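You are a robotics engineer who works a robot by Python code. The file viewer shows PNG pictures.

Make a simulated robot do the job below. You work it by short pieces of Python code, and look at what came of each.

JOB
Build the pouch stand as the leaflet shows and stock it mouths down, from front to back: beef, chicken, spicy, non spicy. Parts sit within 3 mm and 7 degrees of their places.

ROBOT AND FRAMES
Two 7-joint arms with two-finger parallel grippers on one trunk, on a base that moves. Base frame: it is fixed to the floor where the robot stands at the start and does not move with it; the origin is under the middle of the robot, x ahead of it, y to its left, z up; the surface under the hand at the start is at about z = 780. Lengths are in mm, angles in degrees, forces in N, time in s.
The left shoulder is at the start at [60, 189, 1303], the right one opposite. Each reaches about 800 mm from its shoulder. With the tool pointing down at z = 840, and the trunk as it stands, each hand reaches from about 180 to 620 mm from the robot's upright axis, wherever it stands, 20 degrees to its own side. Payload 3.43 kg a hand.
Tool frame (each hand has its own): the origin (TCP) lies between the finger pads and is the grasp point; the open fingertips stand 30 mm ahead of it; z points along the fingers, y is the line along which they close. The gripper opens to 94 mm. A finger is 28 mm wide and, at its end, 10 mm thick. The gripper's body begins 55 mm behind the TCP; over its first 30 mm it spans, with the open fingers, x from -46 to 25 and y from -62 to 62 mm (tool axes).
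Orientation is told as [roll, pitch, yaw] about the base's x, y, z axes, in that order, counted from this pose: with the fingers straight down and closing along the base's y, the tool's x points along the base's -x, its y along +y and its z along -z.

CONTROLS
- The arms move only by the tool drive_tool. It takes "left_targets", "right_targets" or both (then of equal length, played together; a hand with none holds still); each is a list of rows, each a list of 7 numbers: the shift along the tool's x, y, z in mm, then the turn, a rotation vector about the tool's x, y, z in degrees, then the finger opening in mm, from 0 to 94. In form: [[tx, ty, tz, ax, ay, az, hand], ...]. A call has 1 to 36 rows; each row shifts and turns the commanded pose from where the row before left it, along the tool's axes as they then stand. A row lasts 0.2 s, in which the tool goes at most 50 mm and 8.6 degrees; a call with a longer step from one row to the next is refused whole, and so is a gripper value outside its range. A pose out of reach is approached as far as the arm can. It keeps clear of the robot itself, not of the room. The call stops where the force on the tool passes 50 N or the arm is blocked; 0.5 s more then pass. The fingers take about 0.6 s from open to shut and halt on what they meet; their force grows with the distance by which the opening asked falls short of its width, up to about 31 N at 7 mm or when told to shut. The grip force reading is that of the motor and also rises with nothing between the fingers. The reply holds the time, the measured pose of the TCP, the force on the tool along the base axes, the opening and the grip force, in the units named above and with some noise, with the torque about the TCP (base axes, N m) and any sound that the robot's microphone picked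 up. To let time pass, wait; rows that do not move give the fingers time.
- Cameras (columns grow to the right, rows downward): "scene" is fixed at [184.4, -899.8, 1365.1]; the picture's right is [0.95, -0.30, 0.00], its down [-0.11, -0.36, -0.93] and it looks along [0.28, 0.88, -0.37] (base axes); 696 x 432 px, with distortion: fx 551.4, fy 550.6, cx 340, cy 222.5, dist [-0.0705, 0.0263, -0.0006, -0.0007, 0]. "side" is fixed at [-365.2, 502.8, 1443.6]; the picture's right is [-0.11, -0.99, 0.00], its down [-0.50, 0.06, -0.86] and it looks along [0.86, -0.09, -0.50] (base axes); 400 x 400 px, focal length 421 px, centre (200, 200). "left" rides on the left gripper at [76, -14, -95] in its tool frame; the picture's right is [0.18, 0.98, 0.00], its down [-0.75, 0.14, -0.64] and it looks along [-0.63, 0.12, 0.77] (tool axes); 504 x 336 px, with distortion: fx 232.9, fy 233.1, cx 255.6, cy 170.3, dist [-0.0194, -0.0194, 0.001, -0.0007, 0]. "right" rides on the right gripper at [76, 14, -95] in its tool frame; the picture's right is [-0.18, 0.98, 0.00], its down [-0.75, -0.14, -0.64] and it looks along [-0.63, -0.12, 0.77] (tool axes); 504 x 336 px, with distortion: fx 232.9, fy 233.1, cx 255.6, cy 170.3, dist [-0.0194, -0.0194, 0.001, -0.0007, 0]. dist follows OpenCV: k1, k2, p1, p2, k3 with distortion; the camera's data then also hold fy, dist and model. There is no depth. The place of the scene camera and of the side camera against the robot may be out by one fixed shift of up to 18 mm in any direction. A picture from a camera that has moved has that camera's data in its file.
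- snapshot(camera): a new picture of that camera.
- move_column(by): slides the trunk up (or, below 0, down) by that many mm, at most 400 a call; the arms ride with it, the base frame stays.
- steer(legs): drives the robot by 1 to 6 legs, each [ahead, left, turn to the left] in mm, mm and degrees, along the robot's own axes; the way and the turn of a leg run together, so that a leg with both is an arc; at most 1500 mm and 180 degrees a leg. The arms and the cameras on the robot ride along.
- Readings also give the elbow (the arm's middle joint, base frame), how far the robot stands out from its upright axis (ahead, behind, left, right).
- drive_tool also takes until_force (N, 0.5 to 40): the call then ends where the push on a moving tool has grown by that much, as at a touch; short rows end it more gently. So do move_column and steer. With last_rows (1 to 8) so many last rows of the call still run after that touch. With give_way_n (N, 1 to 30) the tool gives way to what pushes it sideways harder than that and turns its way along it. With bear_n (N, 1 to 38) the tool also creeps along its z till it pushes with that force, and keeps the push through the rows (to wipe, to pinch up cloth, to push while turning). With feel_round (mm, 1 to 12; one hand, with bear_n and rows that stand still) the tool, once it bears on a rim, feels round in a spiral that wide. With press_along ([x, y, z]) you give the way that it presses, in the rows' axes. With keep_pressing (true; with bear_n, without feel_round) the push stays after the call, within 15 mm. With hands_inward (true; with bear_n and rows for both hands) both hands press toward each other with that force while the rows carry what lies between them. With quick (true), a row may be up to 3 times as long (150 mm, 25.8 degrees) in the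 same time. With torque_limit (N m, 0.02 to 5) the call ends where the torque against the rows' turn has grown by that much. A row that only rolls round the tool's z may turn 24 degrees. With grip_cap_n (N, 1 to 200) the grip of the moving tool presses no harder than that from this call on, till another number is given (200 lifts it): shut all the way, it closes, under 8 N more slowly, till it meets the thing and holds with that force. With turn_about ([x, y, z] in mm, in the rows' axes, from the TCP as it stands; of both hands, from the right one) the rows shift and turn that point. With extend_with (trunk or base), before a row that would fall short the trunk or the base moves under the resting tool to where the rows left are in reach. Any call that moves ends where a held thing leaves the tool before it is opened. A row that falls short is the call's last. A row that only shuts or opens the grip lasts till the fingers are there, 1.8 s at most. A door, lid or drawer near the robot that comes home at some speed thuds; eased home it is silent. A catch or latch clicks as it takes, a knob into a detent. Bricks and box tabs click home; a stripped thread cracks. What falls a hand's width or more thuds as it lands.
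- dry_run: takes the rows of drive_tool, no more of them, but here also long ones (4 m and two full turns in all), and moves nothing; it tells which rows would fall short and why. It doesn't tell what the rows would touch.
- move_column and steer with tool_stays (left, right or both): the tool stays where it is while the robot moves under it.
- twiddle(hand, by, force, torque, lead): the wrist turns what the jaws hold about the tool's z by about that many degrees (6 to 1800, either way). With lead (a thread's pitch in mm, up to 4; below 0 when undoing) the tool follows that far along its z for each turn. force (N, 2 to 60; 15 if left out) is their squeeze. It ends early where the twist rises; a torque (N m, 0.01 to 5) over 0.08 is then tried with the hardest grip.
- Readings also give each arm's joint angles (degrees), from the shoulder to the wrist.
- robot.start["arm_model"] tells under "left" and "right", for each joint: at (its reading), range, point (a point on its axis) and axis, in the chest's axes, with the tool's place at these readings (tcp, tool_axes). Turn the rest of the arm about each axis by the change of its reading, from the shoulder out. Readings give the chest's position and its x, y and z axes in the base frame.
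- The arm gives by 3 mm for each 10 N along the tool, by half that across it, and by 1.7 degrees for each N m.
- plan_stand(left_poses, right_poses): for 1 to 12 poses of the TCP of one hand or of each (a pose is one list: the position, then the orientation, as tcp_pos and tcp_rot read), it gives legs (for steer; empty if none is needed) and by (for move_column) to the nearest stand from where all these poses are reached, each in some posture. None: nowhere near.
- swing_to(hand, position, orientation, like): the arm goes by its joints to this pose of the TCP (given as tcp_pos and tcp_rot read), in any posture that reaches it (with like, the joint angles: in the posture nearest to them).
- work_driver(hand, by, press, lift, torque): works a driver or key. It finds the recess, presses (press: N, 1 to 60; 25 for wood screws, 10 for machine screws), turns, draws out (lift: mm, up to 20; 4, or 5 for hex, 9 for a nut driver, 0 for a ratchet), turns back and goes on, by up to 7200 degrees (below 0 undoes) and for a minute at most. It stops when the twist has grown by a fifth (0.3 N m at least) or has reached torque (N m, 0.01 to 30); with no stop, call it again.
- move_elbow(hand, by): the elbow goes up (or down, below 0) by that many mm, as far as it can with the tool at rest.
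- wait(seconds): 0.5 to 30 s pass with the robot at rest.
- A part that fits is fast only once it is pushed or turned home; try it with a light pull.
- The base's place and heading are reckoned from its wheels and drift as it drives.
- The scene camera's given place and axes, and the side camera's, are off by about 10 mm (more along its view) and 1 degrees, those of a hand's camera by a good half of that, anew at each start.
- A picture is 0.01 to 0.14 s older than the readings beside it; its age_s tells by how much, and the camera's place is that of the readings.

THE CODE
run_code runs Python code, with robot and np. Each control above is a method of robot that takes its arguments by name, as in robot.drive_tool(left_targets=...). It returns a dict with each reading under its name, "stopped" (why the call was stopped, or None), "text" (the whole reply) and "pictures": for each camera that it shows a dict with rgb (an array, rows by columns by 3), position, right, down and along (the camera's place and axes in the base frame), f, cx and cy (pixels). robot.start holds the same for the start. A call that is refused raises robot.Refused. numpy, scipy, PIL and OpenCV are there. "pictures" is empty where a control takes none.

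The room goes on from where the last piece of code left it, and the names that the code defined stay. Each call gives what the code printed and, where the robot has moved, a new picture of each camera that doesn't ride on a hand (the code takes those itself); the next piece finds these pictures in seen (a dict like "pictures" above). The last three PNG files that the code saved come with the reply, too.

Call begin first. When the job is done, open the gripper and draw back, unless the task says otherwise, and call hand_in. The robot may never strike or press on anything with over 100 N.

Request:
begin()

```text
The code runs in /workdir/runs/start0.
t: 0.0
left_tcp_pos: [453.6, 347.4, 1101.6]
left_tcp_rot: [0.0, 0.2, 0.0]
left_ft_force: [-0.6, 0.2, -0.1]
left_torque: [0.02, 0.02, -0.01]
left_gripper_width: 94.0
left_gripper_force: 0.1
left_joint angles: [22.0, 38.0, 9.9, 97.0, 0.0, 35.1, -22.1]
left_elbow: [280.3, 277.6, 1510.0]
right_tcp_pos: [338.6, -87.8, 1104.2]
right_tcp_rot: [0.0, 0.1, 0.0]
right_ft_force: [-0.8, 0.5, -0.3]
right_torque: [0.0, -0.04, -0.02]
right_gripper_width: 94.0
right_gripper_force: 0.0
right_joint angles: [-19.9, 16.8, 23.1, 121.3, 0.0, 18.8, 19.9]
right_elbow: [220.8, -128.1, 1552.9]
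trunk travel left (down, up): [-875.0, 115.0]
robot x, y, heading: [-0.7, 0.9, 0.0]
stands out: [506.0, 230.0, 410.0, 272.0]
chest position: [3.0, 0.7, 1303.2]
chest axes: [[1.0, 0.0, -0.0016], [0.0, 1.0, -0.0008], [0.0016, 0.0008, 1.0]]
at 0 s; pictures: scene, side
```

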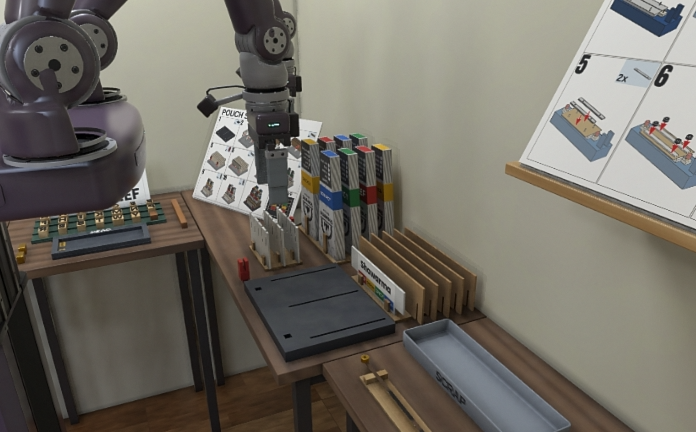

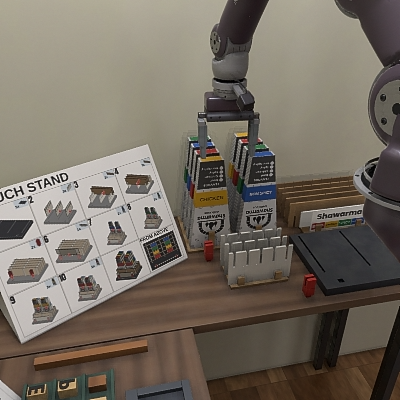

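```python
import cv2, json
from PIL import Image
print(robot.start.keys())
print(robot.start["arm_model"])
def save(p,name,s=2):
    im=p['rgb'] if isinstance(p,dict) else p
    im=cv2.resize(im,None,fx=s,fy=s,interpolation=cv2.INTER_CUBIC)
    Image.fromarray(im).save(name)
r=robot.snapshot(camera='left'); L=r['pictures']['left']
print(r['text'])
print({k:v for k,v in L.items() if k!='rgb'})
r=robot.snapshot(camera='right'); R=r['pictures']['right']
save(L,'l.png'); save(R,'r.png'); save(robot.start['pictures']['side'],'side.png',3)
```

```text
dict_keys(['stopped', 'text', 't', 'left_tcp_pos', 'left_tcp_rot', 'left_ft_force', 'left_torque', 'left_gripper_width', 'left_gripper_force', 'left_joint angles', 'left_elbow', 'right_tcp_pos', 'right_tcp_rot', 'right_ft_force', 'right_torque', 'right_gripper_width', 'right_gripper_force', 'right_joint angles', 'right_elbow', 'trunk travel left (down, up)', 'robot x, y, heading', 'stands out', 'chest position', 'chest axes', 'pictures', 'arm_model'])
{'left': {'at': [22.03, 38.0, 9.87, 97.0, 0.02, 35.1, -22.05], 'range': [[-129.0, 129.0], [-18.0, 155.0], [-26.0, 95.0], [2.0, 147.0], [-164.0, 164.0], [-115.0, 55.0], [-172.0, 172.0]], 'point': [[58.1, 187.9, -99.4], [57.9, 187.8, 0.6], [148.3, 224.4, 125.9], [278.9, 277.2, 206.9], [351.4, 306.5, 156.2], [449.8, 346.4, 6.0], [449.9, 346.4, -64.0]], 'axis': [[-0.0016, -0.0008, 1.0], [-0.3751, 0.927, 0.0001], [-0.3751, 0.927, 0.0001], [-0.3751, 0.927, 0.0001], [-0.5346, -0.2165, 0.8169], [-0.3753, 0.9269, 0.0], [-0.002, -0.0008, 1.0]], 'slides': [False, False, False, False, False, False, False], 'tcp': [450.2, 346.5, -199.0], 'tool_axes': [[-1.0, 0.0001, -0.002], [0.0001, 1.0, 0.0008], [0.002, 0.0008, -1.0]]}, 'right': {'at': [-19.87, 16.8, 23.12, 121.27, -0.04, 18.78, 19.91], 'range':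 [[-129.0, 129.0], [-18.0, 155.0], [-26.0, 95.0], [2.0, 147.0], [-164.0, 164.0], [-115.0, 55.0], [-172.0, 172.0]], 'point': [[58.1, -189.8, -99.7], [57.9, -189.9, 0.3], [100.8, -174.4, 152.4], [221.5, -130.8, 252.1], [278.7, -110.1, 181.5], [334.8, -89.8, 7.5], [334.9, -89.8, -62.5]], 'axis': [[0.0016, 0.0008, -1.0], [-0.3399, 0.9405, 0.0002], [-0.3399, 0.9405, 0.0002], [-0.3399, 0.9405, 0.0002], [0.3048, 0.1103, -0.946], [-0.3405, 0.9402, 0.0], [0.0021, 0.0008, -1.0]], 'slides': [False, False, False, False, False, False, False], 'tcp': [335.2, -89.7, -197.5], 'tool_axes': [[-1.0, 0.0, -0.0021], [0.0, 1.0, 0.0008], [0.0021, 0.0008, -1.0]]}}
taken
{'position': array([ 376.9,  334.7, 1195.2]), 'right': array([-1.835e-01,  9.830e-01, -4.000e-04]), 'down': array([0.7539, 0.141 , 0.6418]), 'along': array([ 0.631 ,  0.1175, -0.7668]), 'f': 232.9, 'cx': 255.6, 'cy': 170.3, 'fy': 233.1, 'dist': array([-0.0194, -0.0194,  0.001 , -0.0007,  0.    ]), 'model': 'radial', 'age_s': 0.119}
at 0 s; pictures: l.png, r.png, side.png
```

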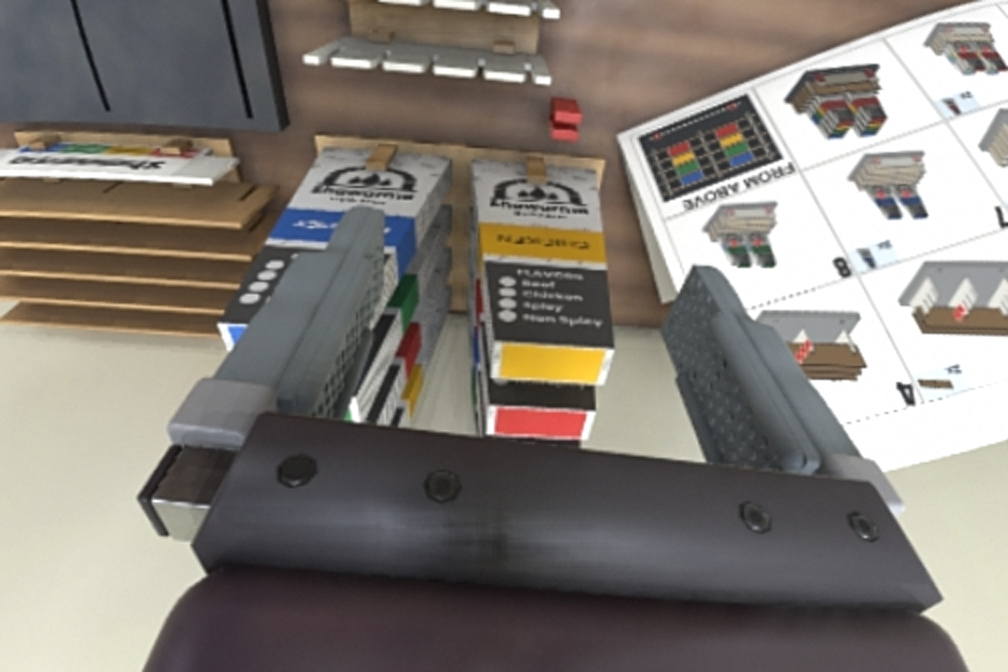

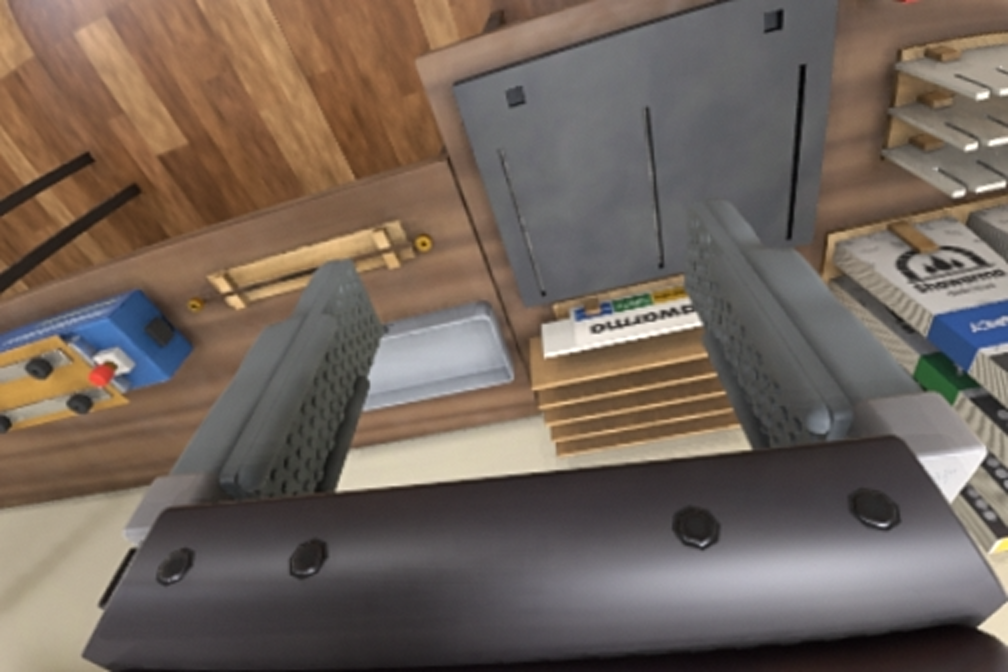

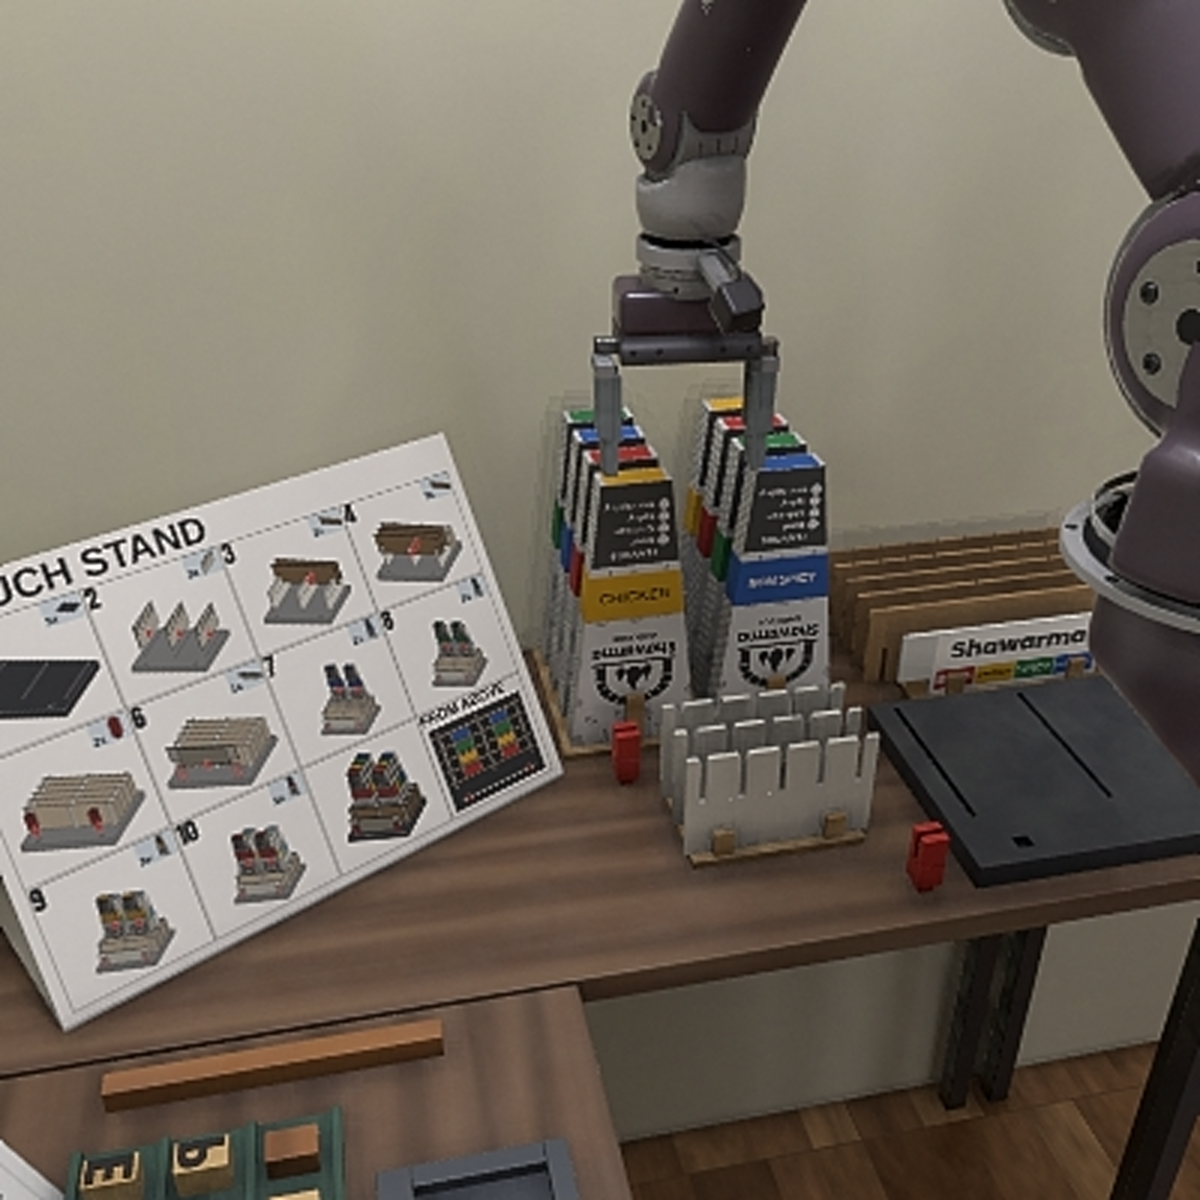

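```python
from scipy.spatial.transform import Rotation as Rot
import time
R0=np.diag([-1.,1,-1])
def rpy2R(r): return Rot.from_euler('xyz',r,degrees=True).as_matrix()@R0
def R2rpy(R): return Rot.from_matrix(R@R0.T).as_euler('xyz',degrees=True)
def Kd(c):
    K=np.array([[c['f'],0,c['cx']],[0,c.get('fy',c['f']),c['cy']],[0,0,1.]]); d=np.array(c.get('dist',np.zeros(5)),float); return K,d
def camR(c):
    M=np.array([c['right'],c['down'],c['along']],float)
    U,_,Vt=np.linalg.svd(M); return U@Vt
def ray(c,uv):
    K,d=Kd(c); p=cv2.undistortPoints(np.array([[uv]],float),K,d)[0,0]
    v=camR(c).T@np.array([p[0],p[1],1.]); return np.array(c['position'],float),v/np.linalg.norm(v)
def proj(c,P):
    K,d=Kd(c); P=np.atleast_2d(np.array(P,float)); Q=(P-np.array(c['position']))@camR(c).T
    return cv2.projectPoints(Q,np.zeros(3),np.zeros(3),K,d)[0][:,0]
def onz(c,uv,z):
    o,v=ray(c,uv); return o+v*(z-o[2])/v[2]
def tri(*obs):
    A=np.zeros((3,3)); b=np.zeros(3); rs=[]
    for c,uv in obs:
        o,v=ray(c,uv); M=np.eye(3)-np.outer(v,v); A+=M; b+=M@o; rs.append((o,v))
    P=np.linalg.solve(A,b)
    return P.round(1),[round(float(np.linalg.norm(np.cross(P-o,v))),1) for o,v in rs]
np.set_printoptions(suppress=True,precision=2,linewidth=150)
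SC=robot.start['pictures']['scene']; SD=robot.start['pictures']['side']
print({k:v for k,v in SC.items() if k!='rgb'})
print('leaflet TR',tri((SD,(443/3,433/3)),(SC,(323,121))))
print('leaflet BR',onz(SD,(563/3,773/3),780),onz(L,(310,66),780))
print('leaflet BL',onz(SD,(66/3,1030/3),780),onz(SC,(193,198),780))
print('base FL',onz(SD,(978/3,885/3),780),onz(SC,(246,297),780))
for uv in [(454,84),(840,0),(815,243),(524,305)]: print(onz(R,(uv[0]/2,uv[1]/2),795))
print('clip',tri((SD,(927/3,825/3)),(SC,(243,260))))
print('clip2',tri((SD,(627/3,725/3)),(L,(565/2,125/2))))
print('pouch top',tri((SD,(630/3,475/3)),(L,(550/2,362/2))))
save(SC,'scene.png',2)
```

```text
{'position': array([ 184.4, -899.8, 1365.1]), 'right': array([ 0.95, -0.3 ,  0.  ]), 'down': array([-0.11, -0.36, -0.93]), 'along': array([ 0.28,  0.88, -0.37]), 'f': 551.4, 'cx': 340.0, 'cy': 222.5, 'fy': 550.6, 'dist': array([-0.07,  0.03, -0.  , -0.  ,  0.  ]), 'model': 'radial', 'age_s': 0.125}
leaflet TR (array([ 587.5,  525.4, 1058.3]), [8.1, 8.1])
leaflet BR [482.91 440.85 780.  ] [474.24 446.87 780.  ]
leaflet BL [246.84 789.65 780.  ] [240.24 832.87 780.  ]
base FL [313.3  141.53 780.  ] [305.71 141.62 780.  ]
[ 329.66 -131.85  795.  ]
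[321.5  156.97 795.  ]
[525.72 177.27 795.  ]
[ 547.39 -113.56  795.  ]
clip (array([311.1, 190.5, 844.6]), [0.2, 0.2])
clip2 (array([462.9, 389.8, 840.3]), [0.3, 0.3])
pouch top (array([ 519. ,  380.7, 1035.5]), [1.6, 1.6])
at 0 s; pictures: scene.png
```

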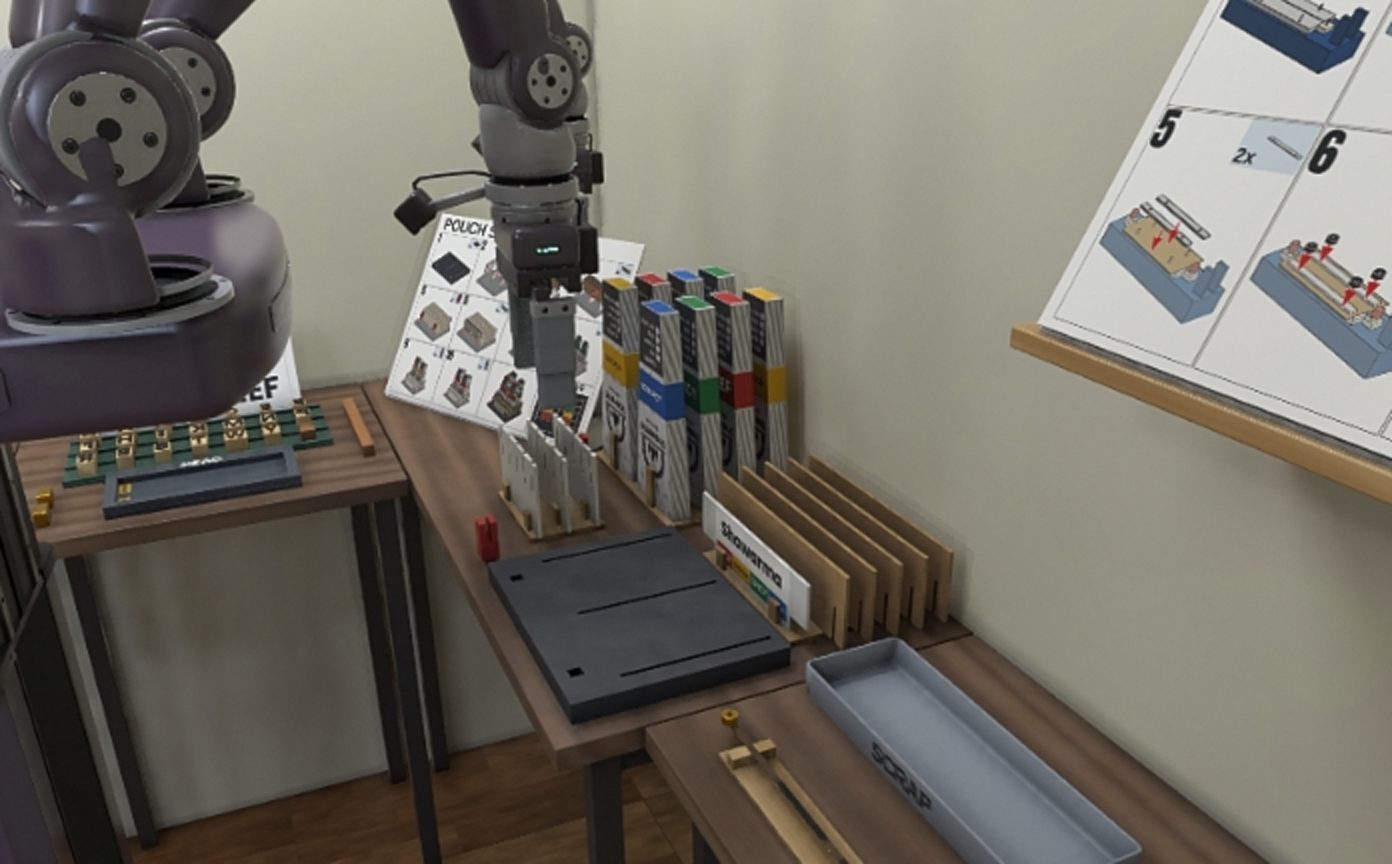

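```python
ST={'r':robot.start}
GR={'left':94.,'right':94.}
def upd(r):
    if 'left_tcp_pos' in r: ST['r']=r
    return r
def pose(h):
    r=ST['r']; return np.array(r[h+'_tcp_pos'],float), rpy2R(r[h+'_tcp_rot'])
def mkrows(p0,Ra,p1,Rb,g,step=40,astep=7.5,n=None):
    rv=Rot.from_matrix(Ra.T@Rb).as_rotvec(degrees=True)
    if n is None: n=max(1,int(np.ceil(np.linalg.norm(p1-p0)/step)),int(np.ceil(np.linalg.norm(rv)/astep)))
    rows=[];Rc=Ra.copy(); dR=Rot.from_rotvec(rv/n,degrees=True).as_matrix()
    for i in range(n):
        t=Rc.T@((p1-p0)/n); rows.append([*map(float,t),*map(float,rv/n),float(g)]); Rc=Rc@dR
    return rows
def toR(o): 
    o=np.array(o,float); return o if o.shape==(3,3) else rpy2R(o)
def path(h,wps,g=None,step=40,astep=7.5):
    p,Rc=pose(h); rows=[]
    g=GR[h] if g is None else g
    for w in wps:
        p1=np.array(w[0],float); R1=Rc if len(w)<2 or w[1] is None else toR(w[1])
        rows+=mkrows(p,Rc,p1,R1,g,step,astep); p,Rc=p1,R1
    return rows
def brief(h,r=None):
    r=r or ST['r']
    print(h,'t',r['t'],'pos',np.array(r[h+'_tcp_pos']),'rot',np.array(r[h+'_tcp_rot']),'F',np.array(r[h+'_ft_force']),'T',np.array(r[h+'_torque']),'w',r[h+'_gripper_width'],'gf',r[h+'_gripper_force'],'stop',r.get('stopped'))
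def drive(h,rows,quiet=False,**kw):
    for i in range(0,len(rows),36):
        r=upd(robot.drive_tool(**{h+'_targets':rows[i:i+36]},**kw))
        GR[h]=rows[i:i+36][-1][6]
        if r.get('stopped'): break
    if not quiet: brief(h,r)
    for l in r['text'].split('\n'):
        if any(k in l.lower() for k in ['sound','short','heard','click','thud','left the','slid']): print('   !!',l)
    return r
def go(h,pos,o=None,g=None,step=40,astep=7.5,**kw):
    return drive(h,path(h,[(pos,o)],g,step,astep),**kw)
def gop(h,wps,g=None,step=40,astep=7.5,**kw):
    return drive(h,path(h,wps,g,step,astep),**kw)
def dry(h,wps):
    r=robot.dry_run(**{h+'_targets':path(h,wps,None,400,40)}); print(r['text']); return r
def snap(c):
    r=robot.snapshot(camera=c); return r['pictures'][c]
def show(p,name,s=2,flip=True):
    im=p['rgb']; save(im[::-1,::-1].copy() if flip else im,name,s)
CAM={'left':np.array([76,-14,-95.]),'right':np.array([76,14,-95.])}
BR=np.array([480,443,780.]);BL=np.array([243,810,780.]);TR=np.array([587,525,1058.])
ex=(BR-BL)/np.linalg.norm(BR-BL); ey=TR-BR; ey-=ex*(ey@ex); ey/=np.linalg.norm(ey); nn=np.cross(ex,ey)
print(ex,ey,nn,np.linalg.norm(BR-BL),(TR-BR)@ey)
ctr=(BL+TR)/2
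Rv=rpy2R([0,-35,33]); print(Rv)
campos=ctr+nn*260
tcp=campos-Rv@CAM['left']; print(campos,tcp)
dry('left',[((400,347,1150),None),(tcp,Rv)])
```

```text
[ 0.54 -0.84  0.  ] [0.37 0.24 0.9 ] [-0.76 -0.49  0.44] 436.87297925140666 308.7709981342008
[[-0.69 -0.54  0.48]
 [-0.45  0.84  0.31]
 [-0.57  0.   -0.82]]
[ 218.35  540.51 1032.15] [308.64 615.83 997.92]
every row is in reach
at 0 s; pictures: scene, side
```

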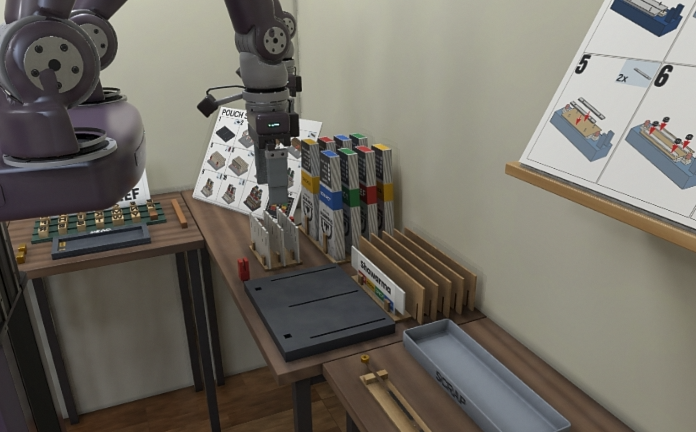

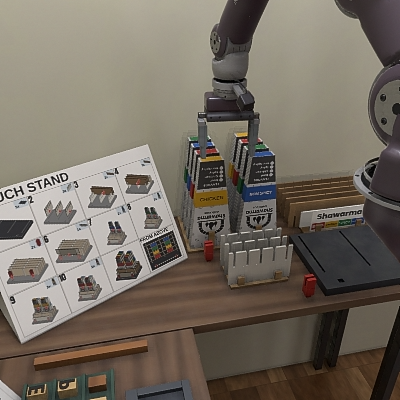

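```python
Rv=rpy2R([0,-42,33]); campos=ctr+nn*290; tcp=campos-Rv@CAM['left']; print(tcp,(tcp-ctr)@nn)
gop('left',[((340,400,1130),None),(tcp,Rv)])
p=snap('left'); show(p,'l.png',3); LF=[p]
```

```text
[ 288.71  602.98 1025.46] 173.35702527821766
left t 3.7 pos [ 288.7  603.2 1024.2] rot [ -0.2 -42.1  33. ] F [ 0.6  0.1 -0.1] T [-0.02  0.    0.03] w 94.0 gf 0.0 stop None
at 4 s; pictures: scene, side, l.png
```

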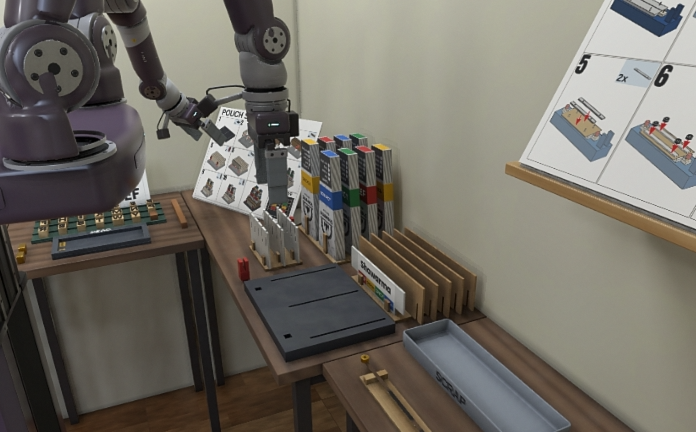

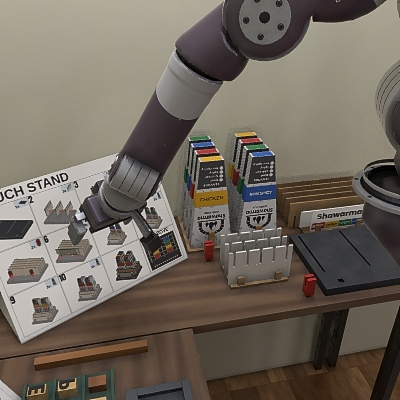

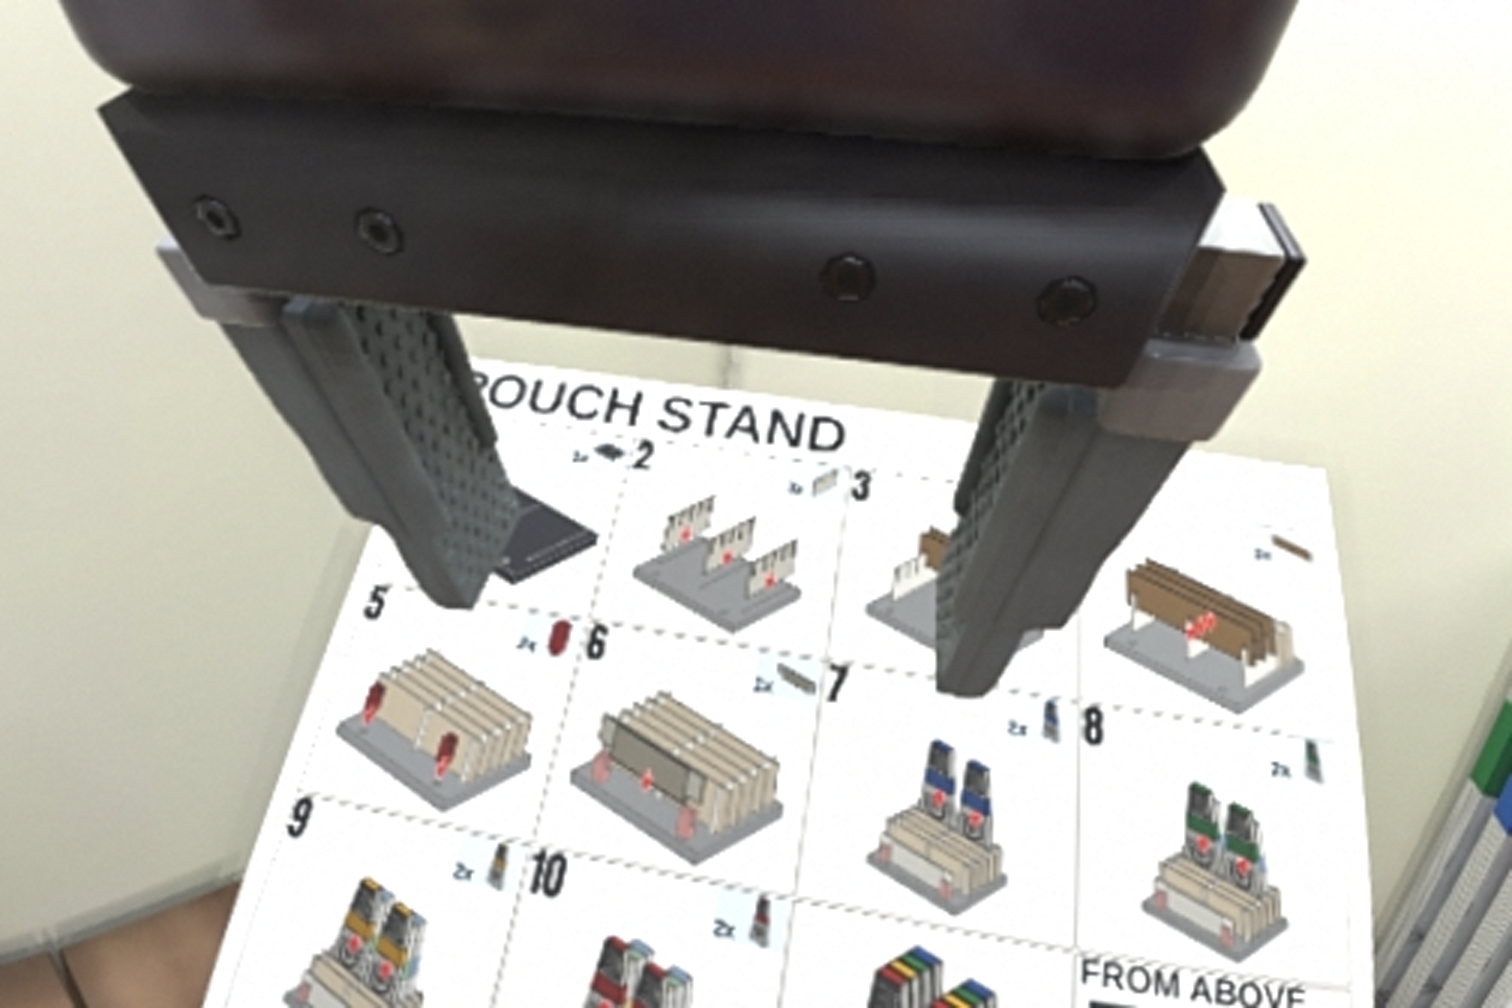

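```python
def uf(x,y,s): return (503-((x+.5)/s-.5),335-((y+.5)/s-.5))
print(tri((LF[0],uf(1325,467,3)),(SD,(443/3,433/3)),(SC,(323,121))))
print(tri((LF[0],uf(1325,467,3)),(SD,(443/3,433/3))))
Rv2=rpy2R([0,-25,33]); 
tcp2=tcp+np.array([20,-50,-40]); print((tcp2-ctr)@nn)
go('left',tcp2,Rv2)
p=snap('left'); show(p,'l.png',3); LF.append(p)
```

```text
(array([ 590. ,  526.3, 1052.4]), [9.4, 3.9, 13.0])
(array([ 603.3,  525.4, 1043. ]), [0.2, 0.2])
165.24441547917286
left t 4.9 pos [307.7 554.2 986.7] rot [  0.  -25.2  32.9] F [ 0.3  0.5 -0.3] T [ 0.   -0.04  0.04] w 94.0 gf 0.0 stop None
at 5 s; pictures: scene, side, l.png
```

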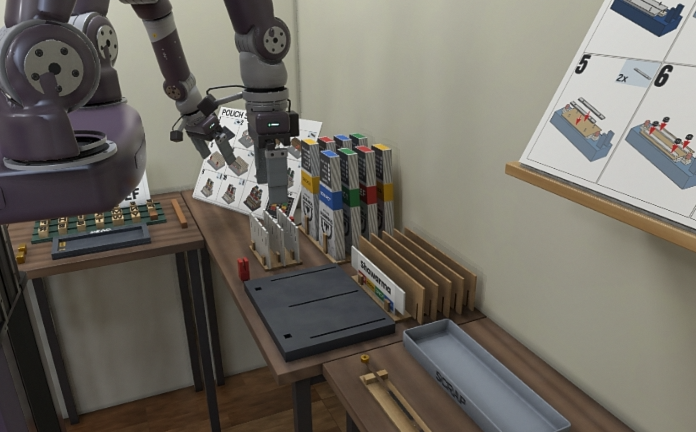

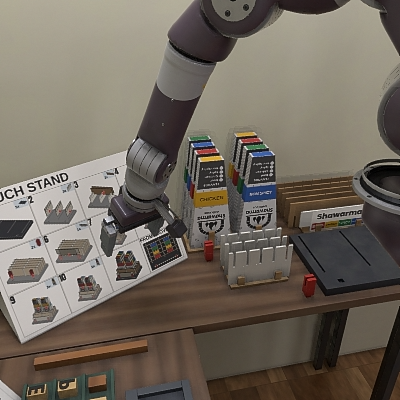

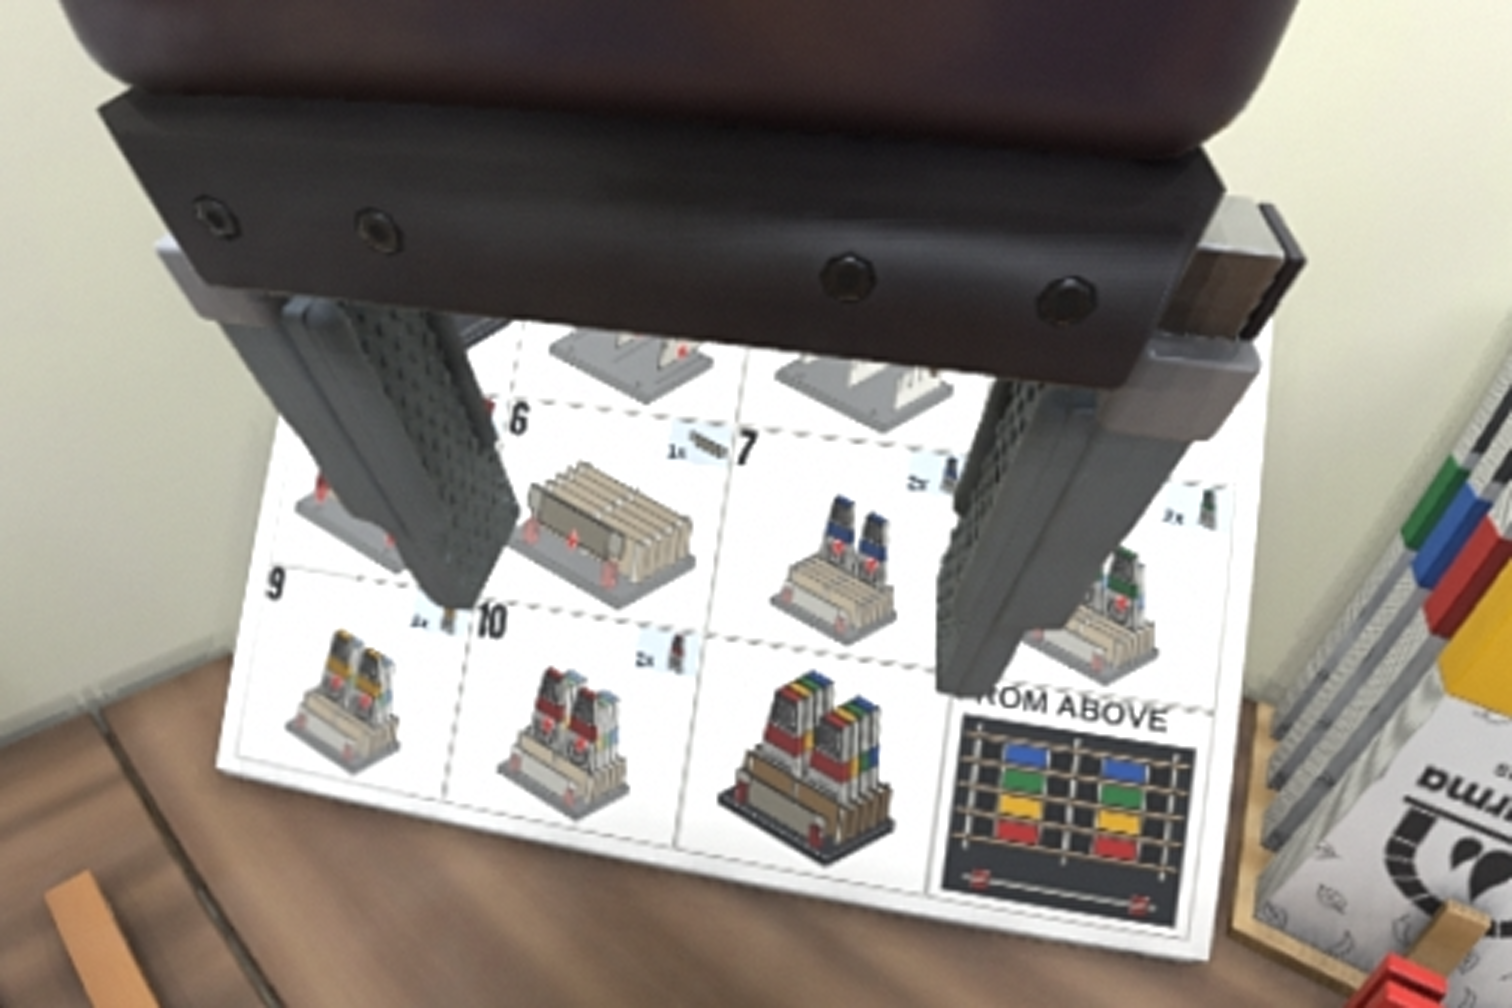

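```python
pts=[((597,643),(518,420)),((836,684),(746,447)),((298,818),(276,583)),((548,875),(492,622)),((1314,760),(1210,508)),((763,920),(678,654))]
PP=[]
for a,b in pts:
    P,e=tri((LF[0],uf(*a,3)),(LF[1],uf(*b,3))); print(P,e,(P-ctr)@nn); PP.append(P)
BR=onz(LF[1],uf(1208,960,3),782); BL=onz(LF[1],uf(217,767,3),782); print(BR,BL)
PP=np.array(PP+[BR,BL,[600,525,1045]]); c0=PP.mean(0); n2=np.linalg.svd(PP-c0)[2][2]; n2*=np.sign(n2[2]); print(n2,(PP-c0)@n2)
```

```text
[372.8 741.  933.2] [0.2, 0.2] 2.1977215178948732
[432.3 661.6 931.5] [0.7, 0.7] -4.7632682036371525
[283.  804.8 855.6] [0.5, 0.5] 5.185668193586139
[340.7 717.7 855.4] [0.1, 0.1] 3.999770015620225
[540.3 505.6 930. ] [0.5, 0.5] -10.906227170543335
[386.8 650.2 854.3] [0.1, 0.1] 1.6225879376834307
[473.4  442.46 782.  ] [240.38 792.76 782.  ]
[-0.72 -0.49  0.49] [ 3.88 -1.06 -0.93 -0.08 -3.46 -0.89  2.36 -0.74  0.92]
at 5 s; pictures: none, as the robot has not moved
```

```python
nn=n2; ex=(BR-BL)/np.linalg.norm(BR-BL); ex-=nn*(ex@nn); ex/=np.linalg.norm(ex); ey=np.cross(nn,ex); O=BL-nn*((BL-c0)@nn)
def rect(c,O,ex,ey,u0,u1,v0,v1,s):
    U,V=np.meshgrid(np.arange(u0,u1,1/s),np.arange(v1,v0,-1/s))
    P=O+U[...,None]*ex+V[...,None]*ey
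    K,d=Kd(c); Q=(P-np.array(c['position']))@camR(c).T
    x=Q[...,0]/Q[...,2]; y=Q[...,1]/Q[...,2]; r2=x*x+y*y; k=1+d[0]*r2+d[1]*r2*r2
    xd=x*k+2*d[2]*x*y+d[3]*(r2+2*x*x); yd=y*k+d[2]*(r2+2*y*y)+2*d[3]*x*y
    mx=(K[0,0]*xd+K[0,2]).astype(np.float32); my=(K[1,1]*yd+K[1,2]).astype(np.float32)
    bad=(Q[...,2]<=0)|(r2>2.5); mx[bad]=-10
    return cv2.remap(c['rgb'],mx,my,cv2.INTER_CUBIC)
def leafpose(u,v,dist=190):
    T=O+u*ex+v*ey; Rv=rpy2R([0,-42,34]); d=np.array([-0.33,0.06,0.94])
    cp=T-Rv@d*dist; tcp=cp-Rv@CAM['left']
    tips=[tcp+Rv@np.array([a,b,30]) for a in(-14,14) for b in(-57,57)]
    return tcp,Rv,min((t-O)@nn for t in tips),min(t[2] for t in tips)
for k,(u,v) in enumerate([(160,222),(260,222),(360,222)]):
    tcp,Rv,cl,zz=leafpose(u,v); print(tcp,cl,zz)
    go('left',tcp,Rv); p=snap('left'); LF.append(p)
    Image.fromarray(rect(p,O,ex,ey,u-75,u+75,v-55,v+55,7)).save(f'p{k}.png')
```

```text
[ 381.    696.9  1045.82] 42.139980186014455 1014.1614601562164
left t 6.6 pos [ 382.3  698.8 1045.2] rot [ -0.1 -41.5  34.2] F [ 1.  -0.3 -0.1] T [ 0.   -0.02  0.  ] w 94.0 gf 0.0 stop None
[ 436.92  613.99 1045.46] 42.1399801860146 1013.7973610079168
left t 8.2 pos [ 436.1  612.1 1046.4] rot [  0.2 -42.3  33.9] F [0.7 0.2 0. ] T [0.01 0.03 0.  ] w 94.0 gf 0.0 stop None
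[ 492.84  531.09 1045.1 ] 42.13998018601461 1013.433261859617
left t 9.4 pos [ 492.7  530.4 1044.5] rot [  0.1 -42.3  34. ] F [-0.4  0.7  0.3] T [-0.02  0.02  0.  ] w 94.0 gf 0.0 stop None
at 9 s; pictures: scene, side, p0.png, p1.png, p2.png
```

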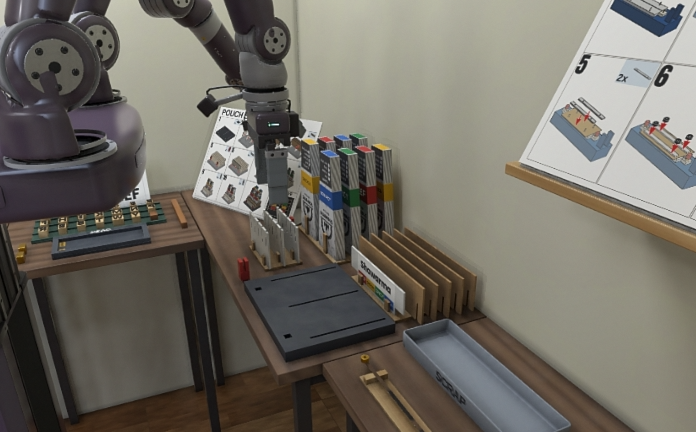

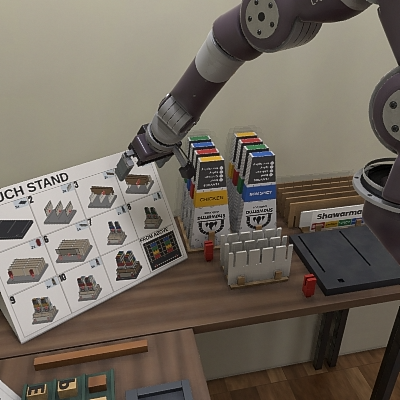

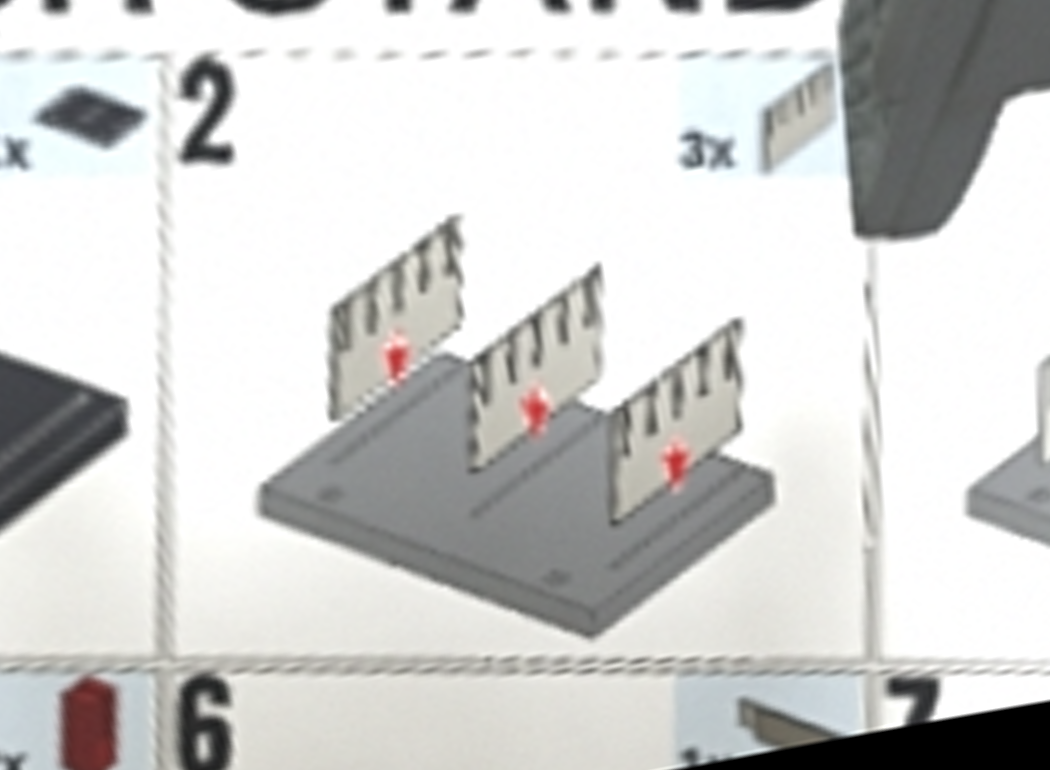

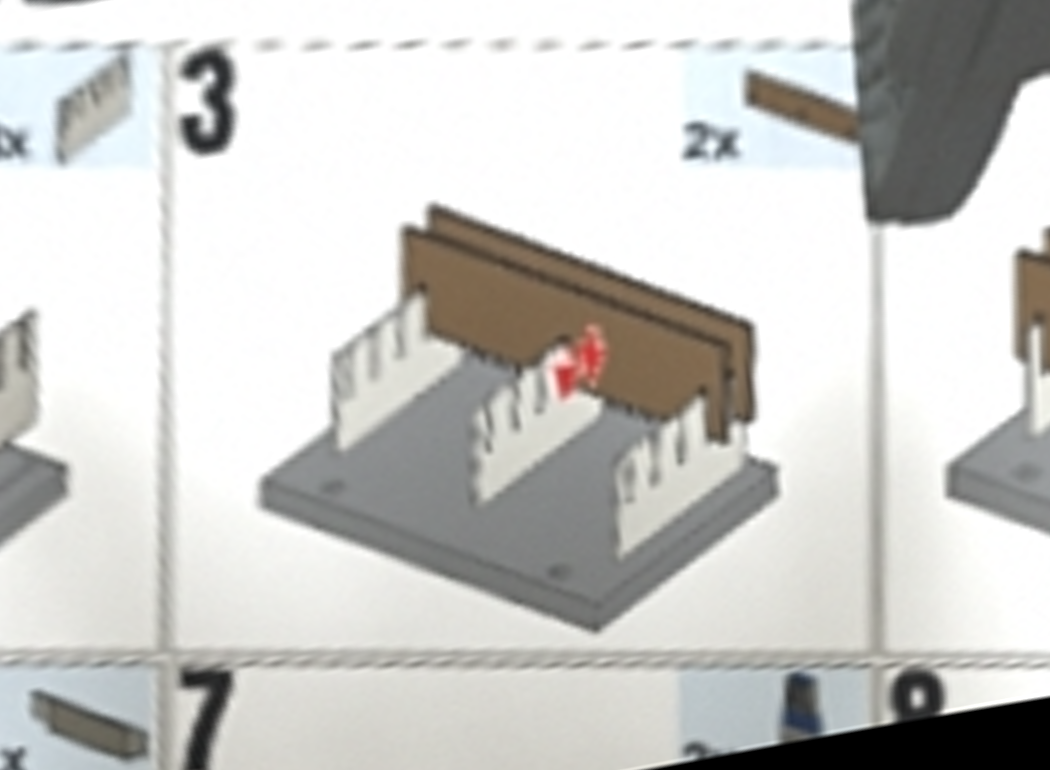

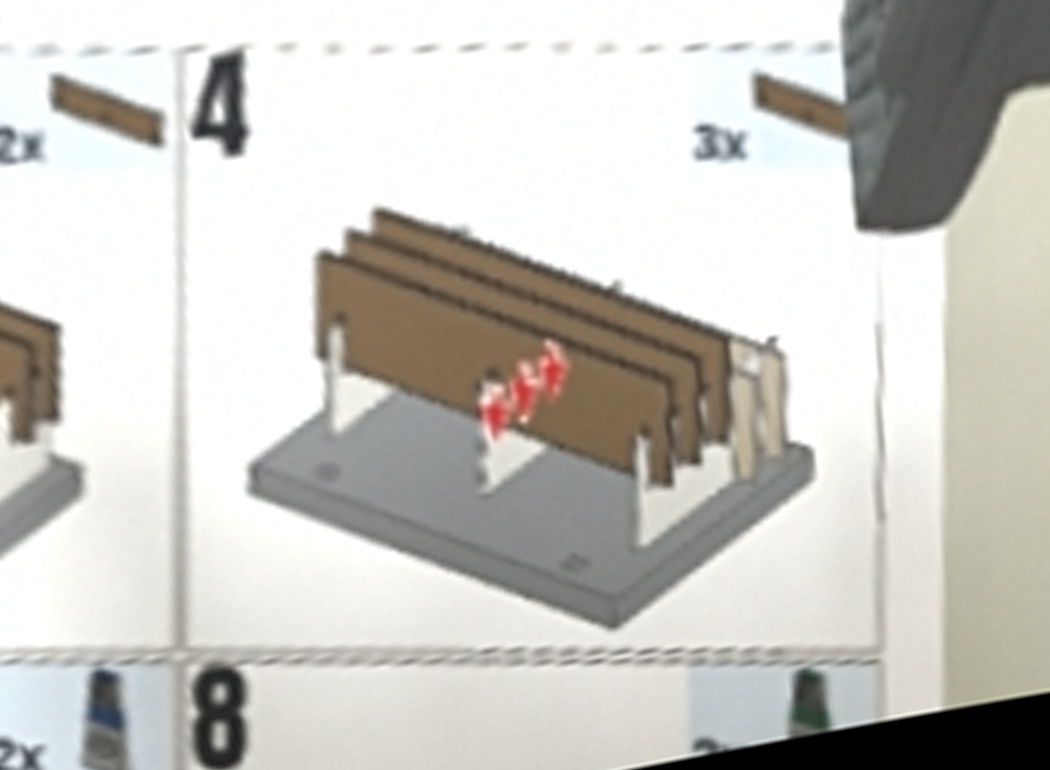

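```python
p,_=pose('left'); go('left',p+nn*50,None)
for k,(u,v) in enumerate([(60,138),(160,138),(280,138)]):
    tcp,Rv,cl,zz=leafpose(u,v); print(tcp,cl,zz)
    if k==0: go('left',tcp+nn*40,Rv)
    go('left',tcp,Rv); p=snap('left'); LF.append(p)
    Image.fromarray(rect(p,O,ex,ey,u-75,u+75+(40 if k==2 else 0),v-55,v+55,7)).save(f'p{k}.png')
```

```text
left t 10.9 pos [ 456.7  505.5 1070.1] rot [  0.1 -42.   34. ] F [0.3 0.  0.9] T [0.01 0.04 0.01] w 94.0 gf 0.0 stop None
[290.53 756.82 973.15] 42.13998018601459 941.492743713602
left t 13.1 pos [260.  735.8 992.7] rot [  0.1 -42.2  33.8] F [-0.1  0.3  0.6] T [-0.02  0.    0.  ] w 94.0 gf 0.1 stop None
left t 14.6 pos [294.1 758.2 972.3] rot [ -0.2 -41.8  34.5] F [ 1.1 -0.4 -0.9] T [-0.01  0.02 -0.01] w 94.0 gf 0.0 stop None
[346.45 673.91 972.79] 42.13998018601452 941.1286445653021
left t 16.3 pos [344.7 674.4 973.4] rot [ -0.1 -41.9  33.8] F [-0.1  0.   0. ] T [-0.02  0.    0.02] w 94.0 gf 0.1 stop None
[413.55 574.43 972.35] 42.13998018601458 940.6917255873424
left t 17.7 pos [412.6 575.7 971.6] rot [ -0.1 -41.9  33.8] F [ 0.1 -1.1 -0.1] T [-0.02 -0.04  0.  ] w 94.0 gf 0.0 stop None
at 18 s; pictures: scene, side, p0.png, p1.png, p2.png
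```

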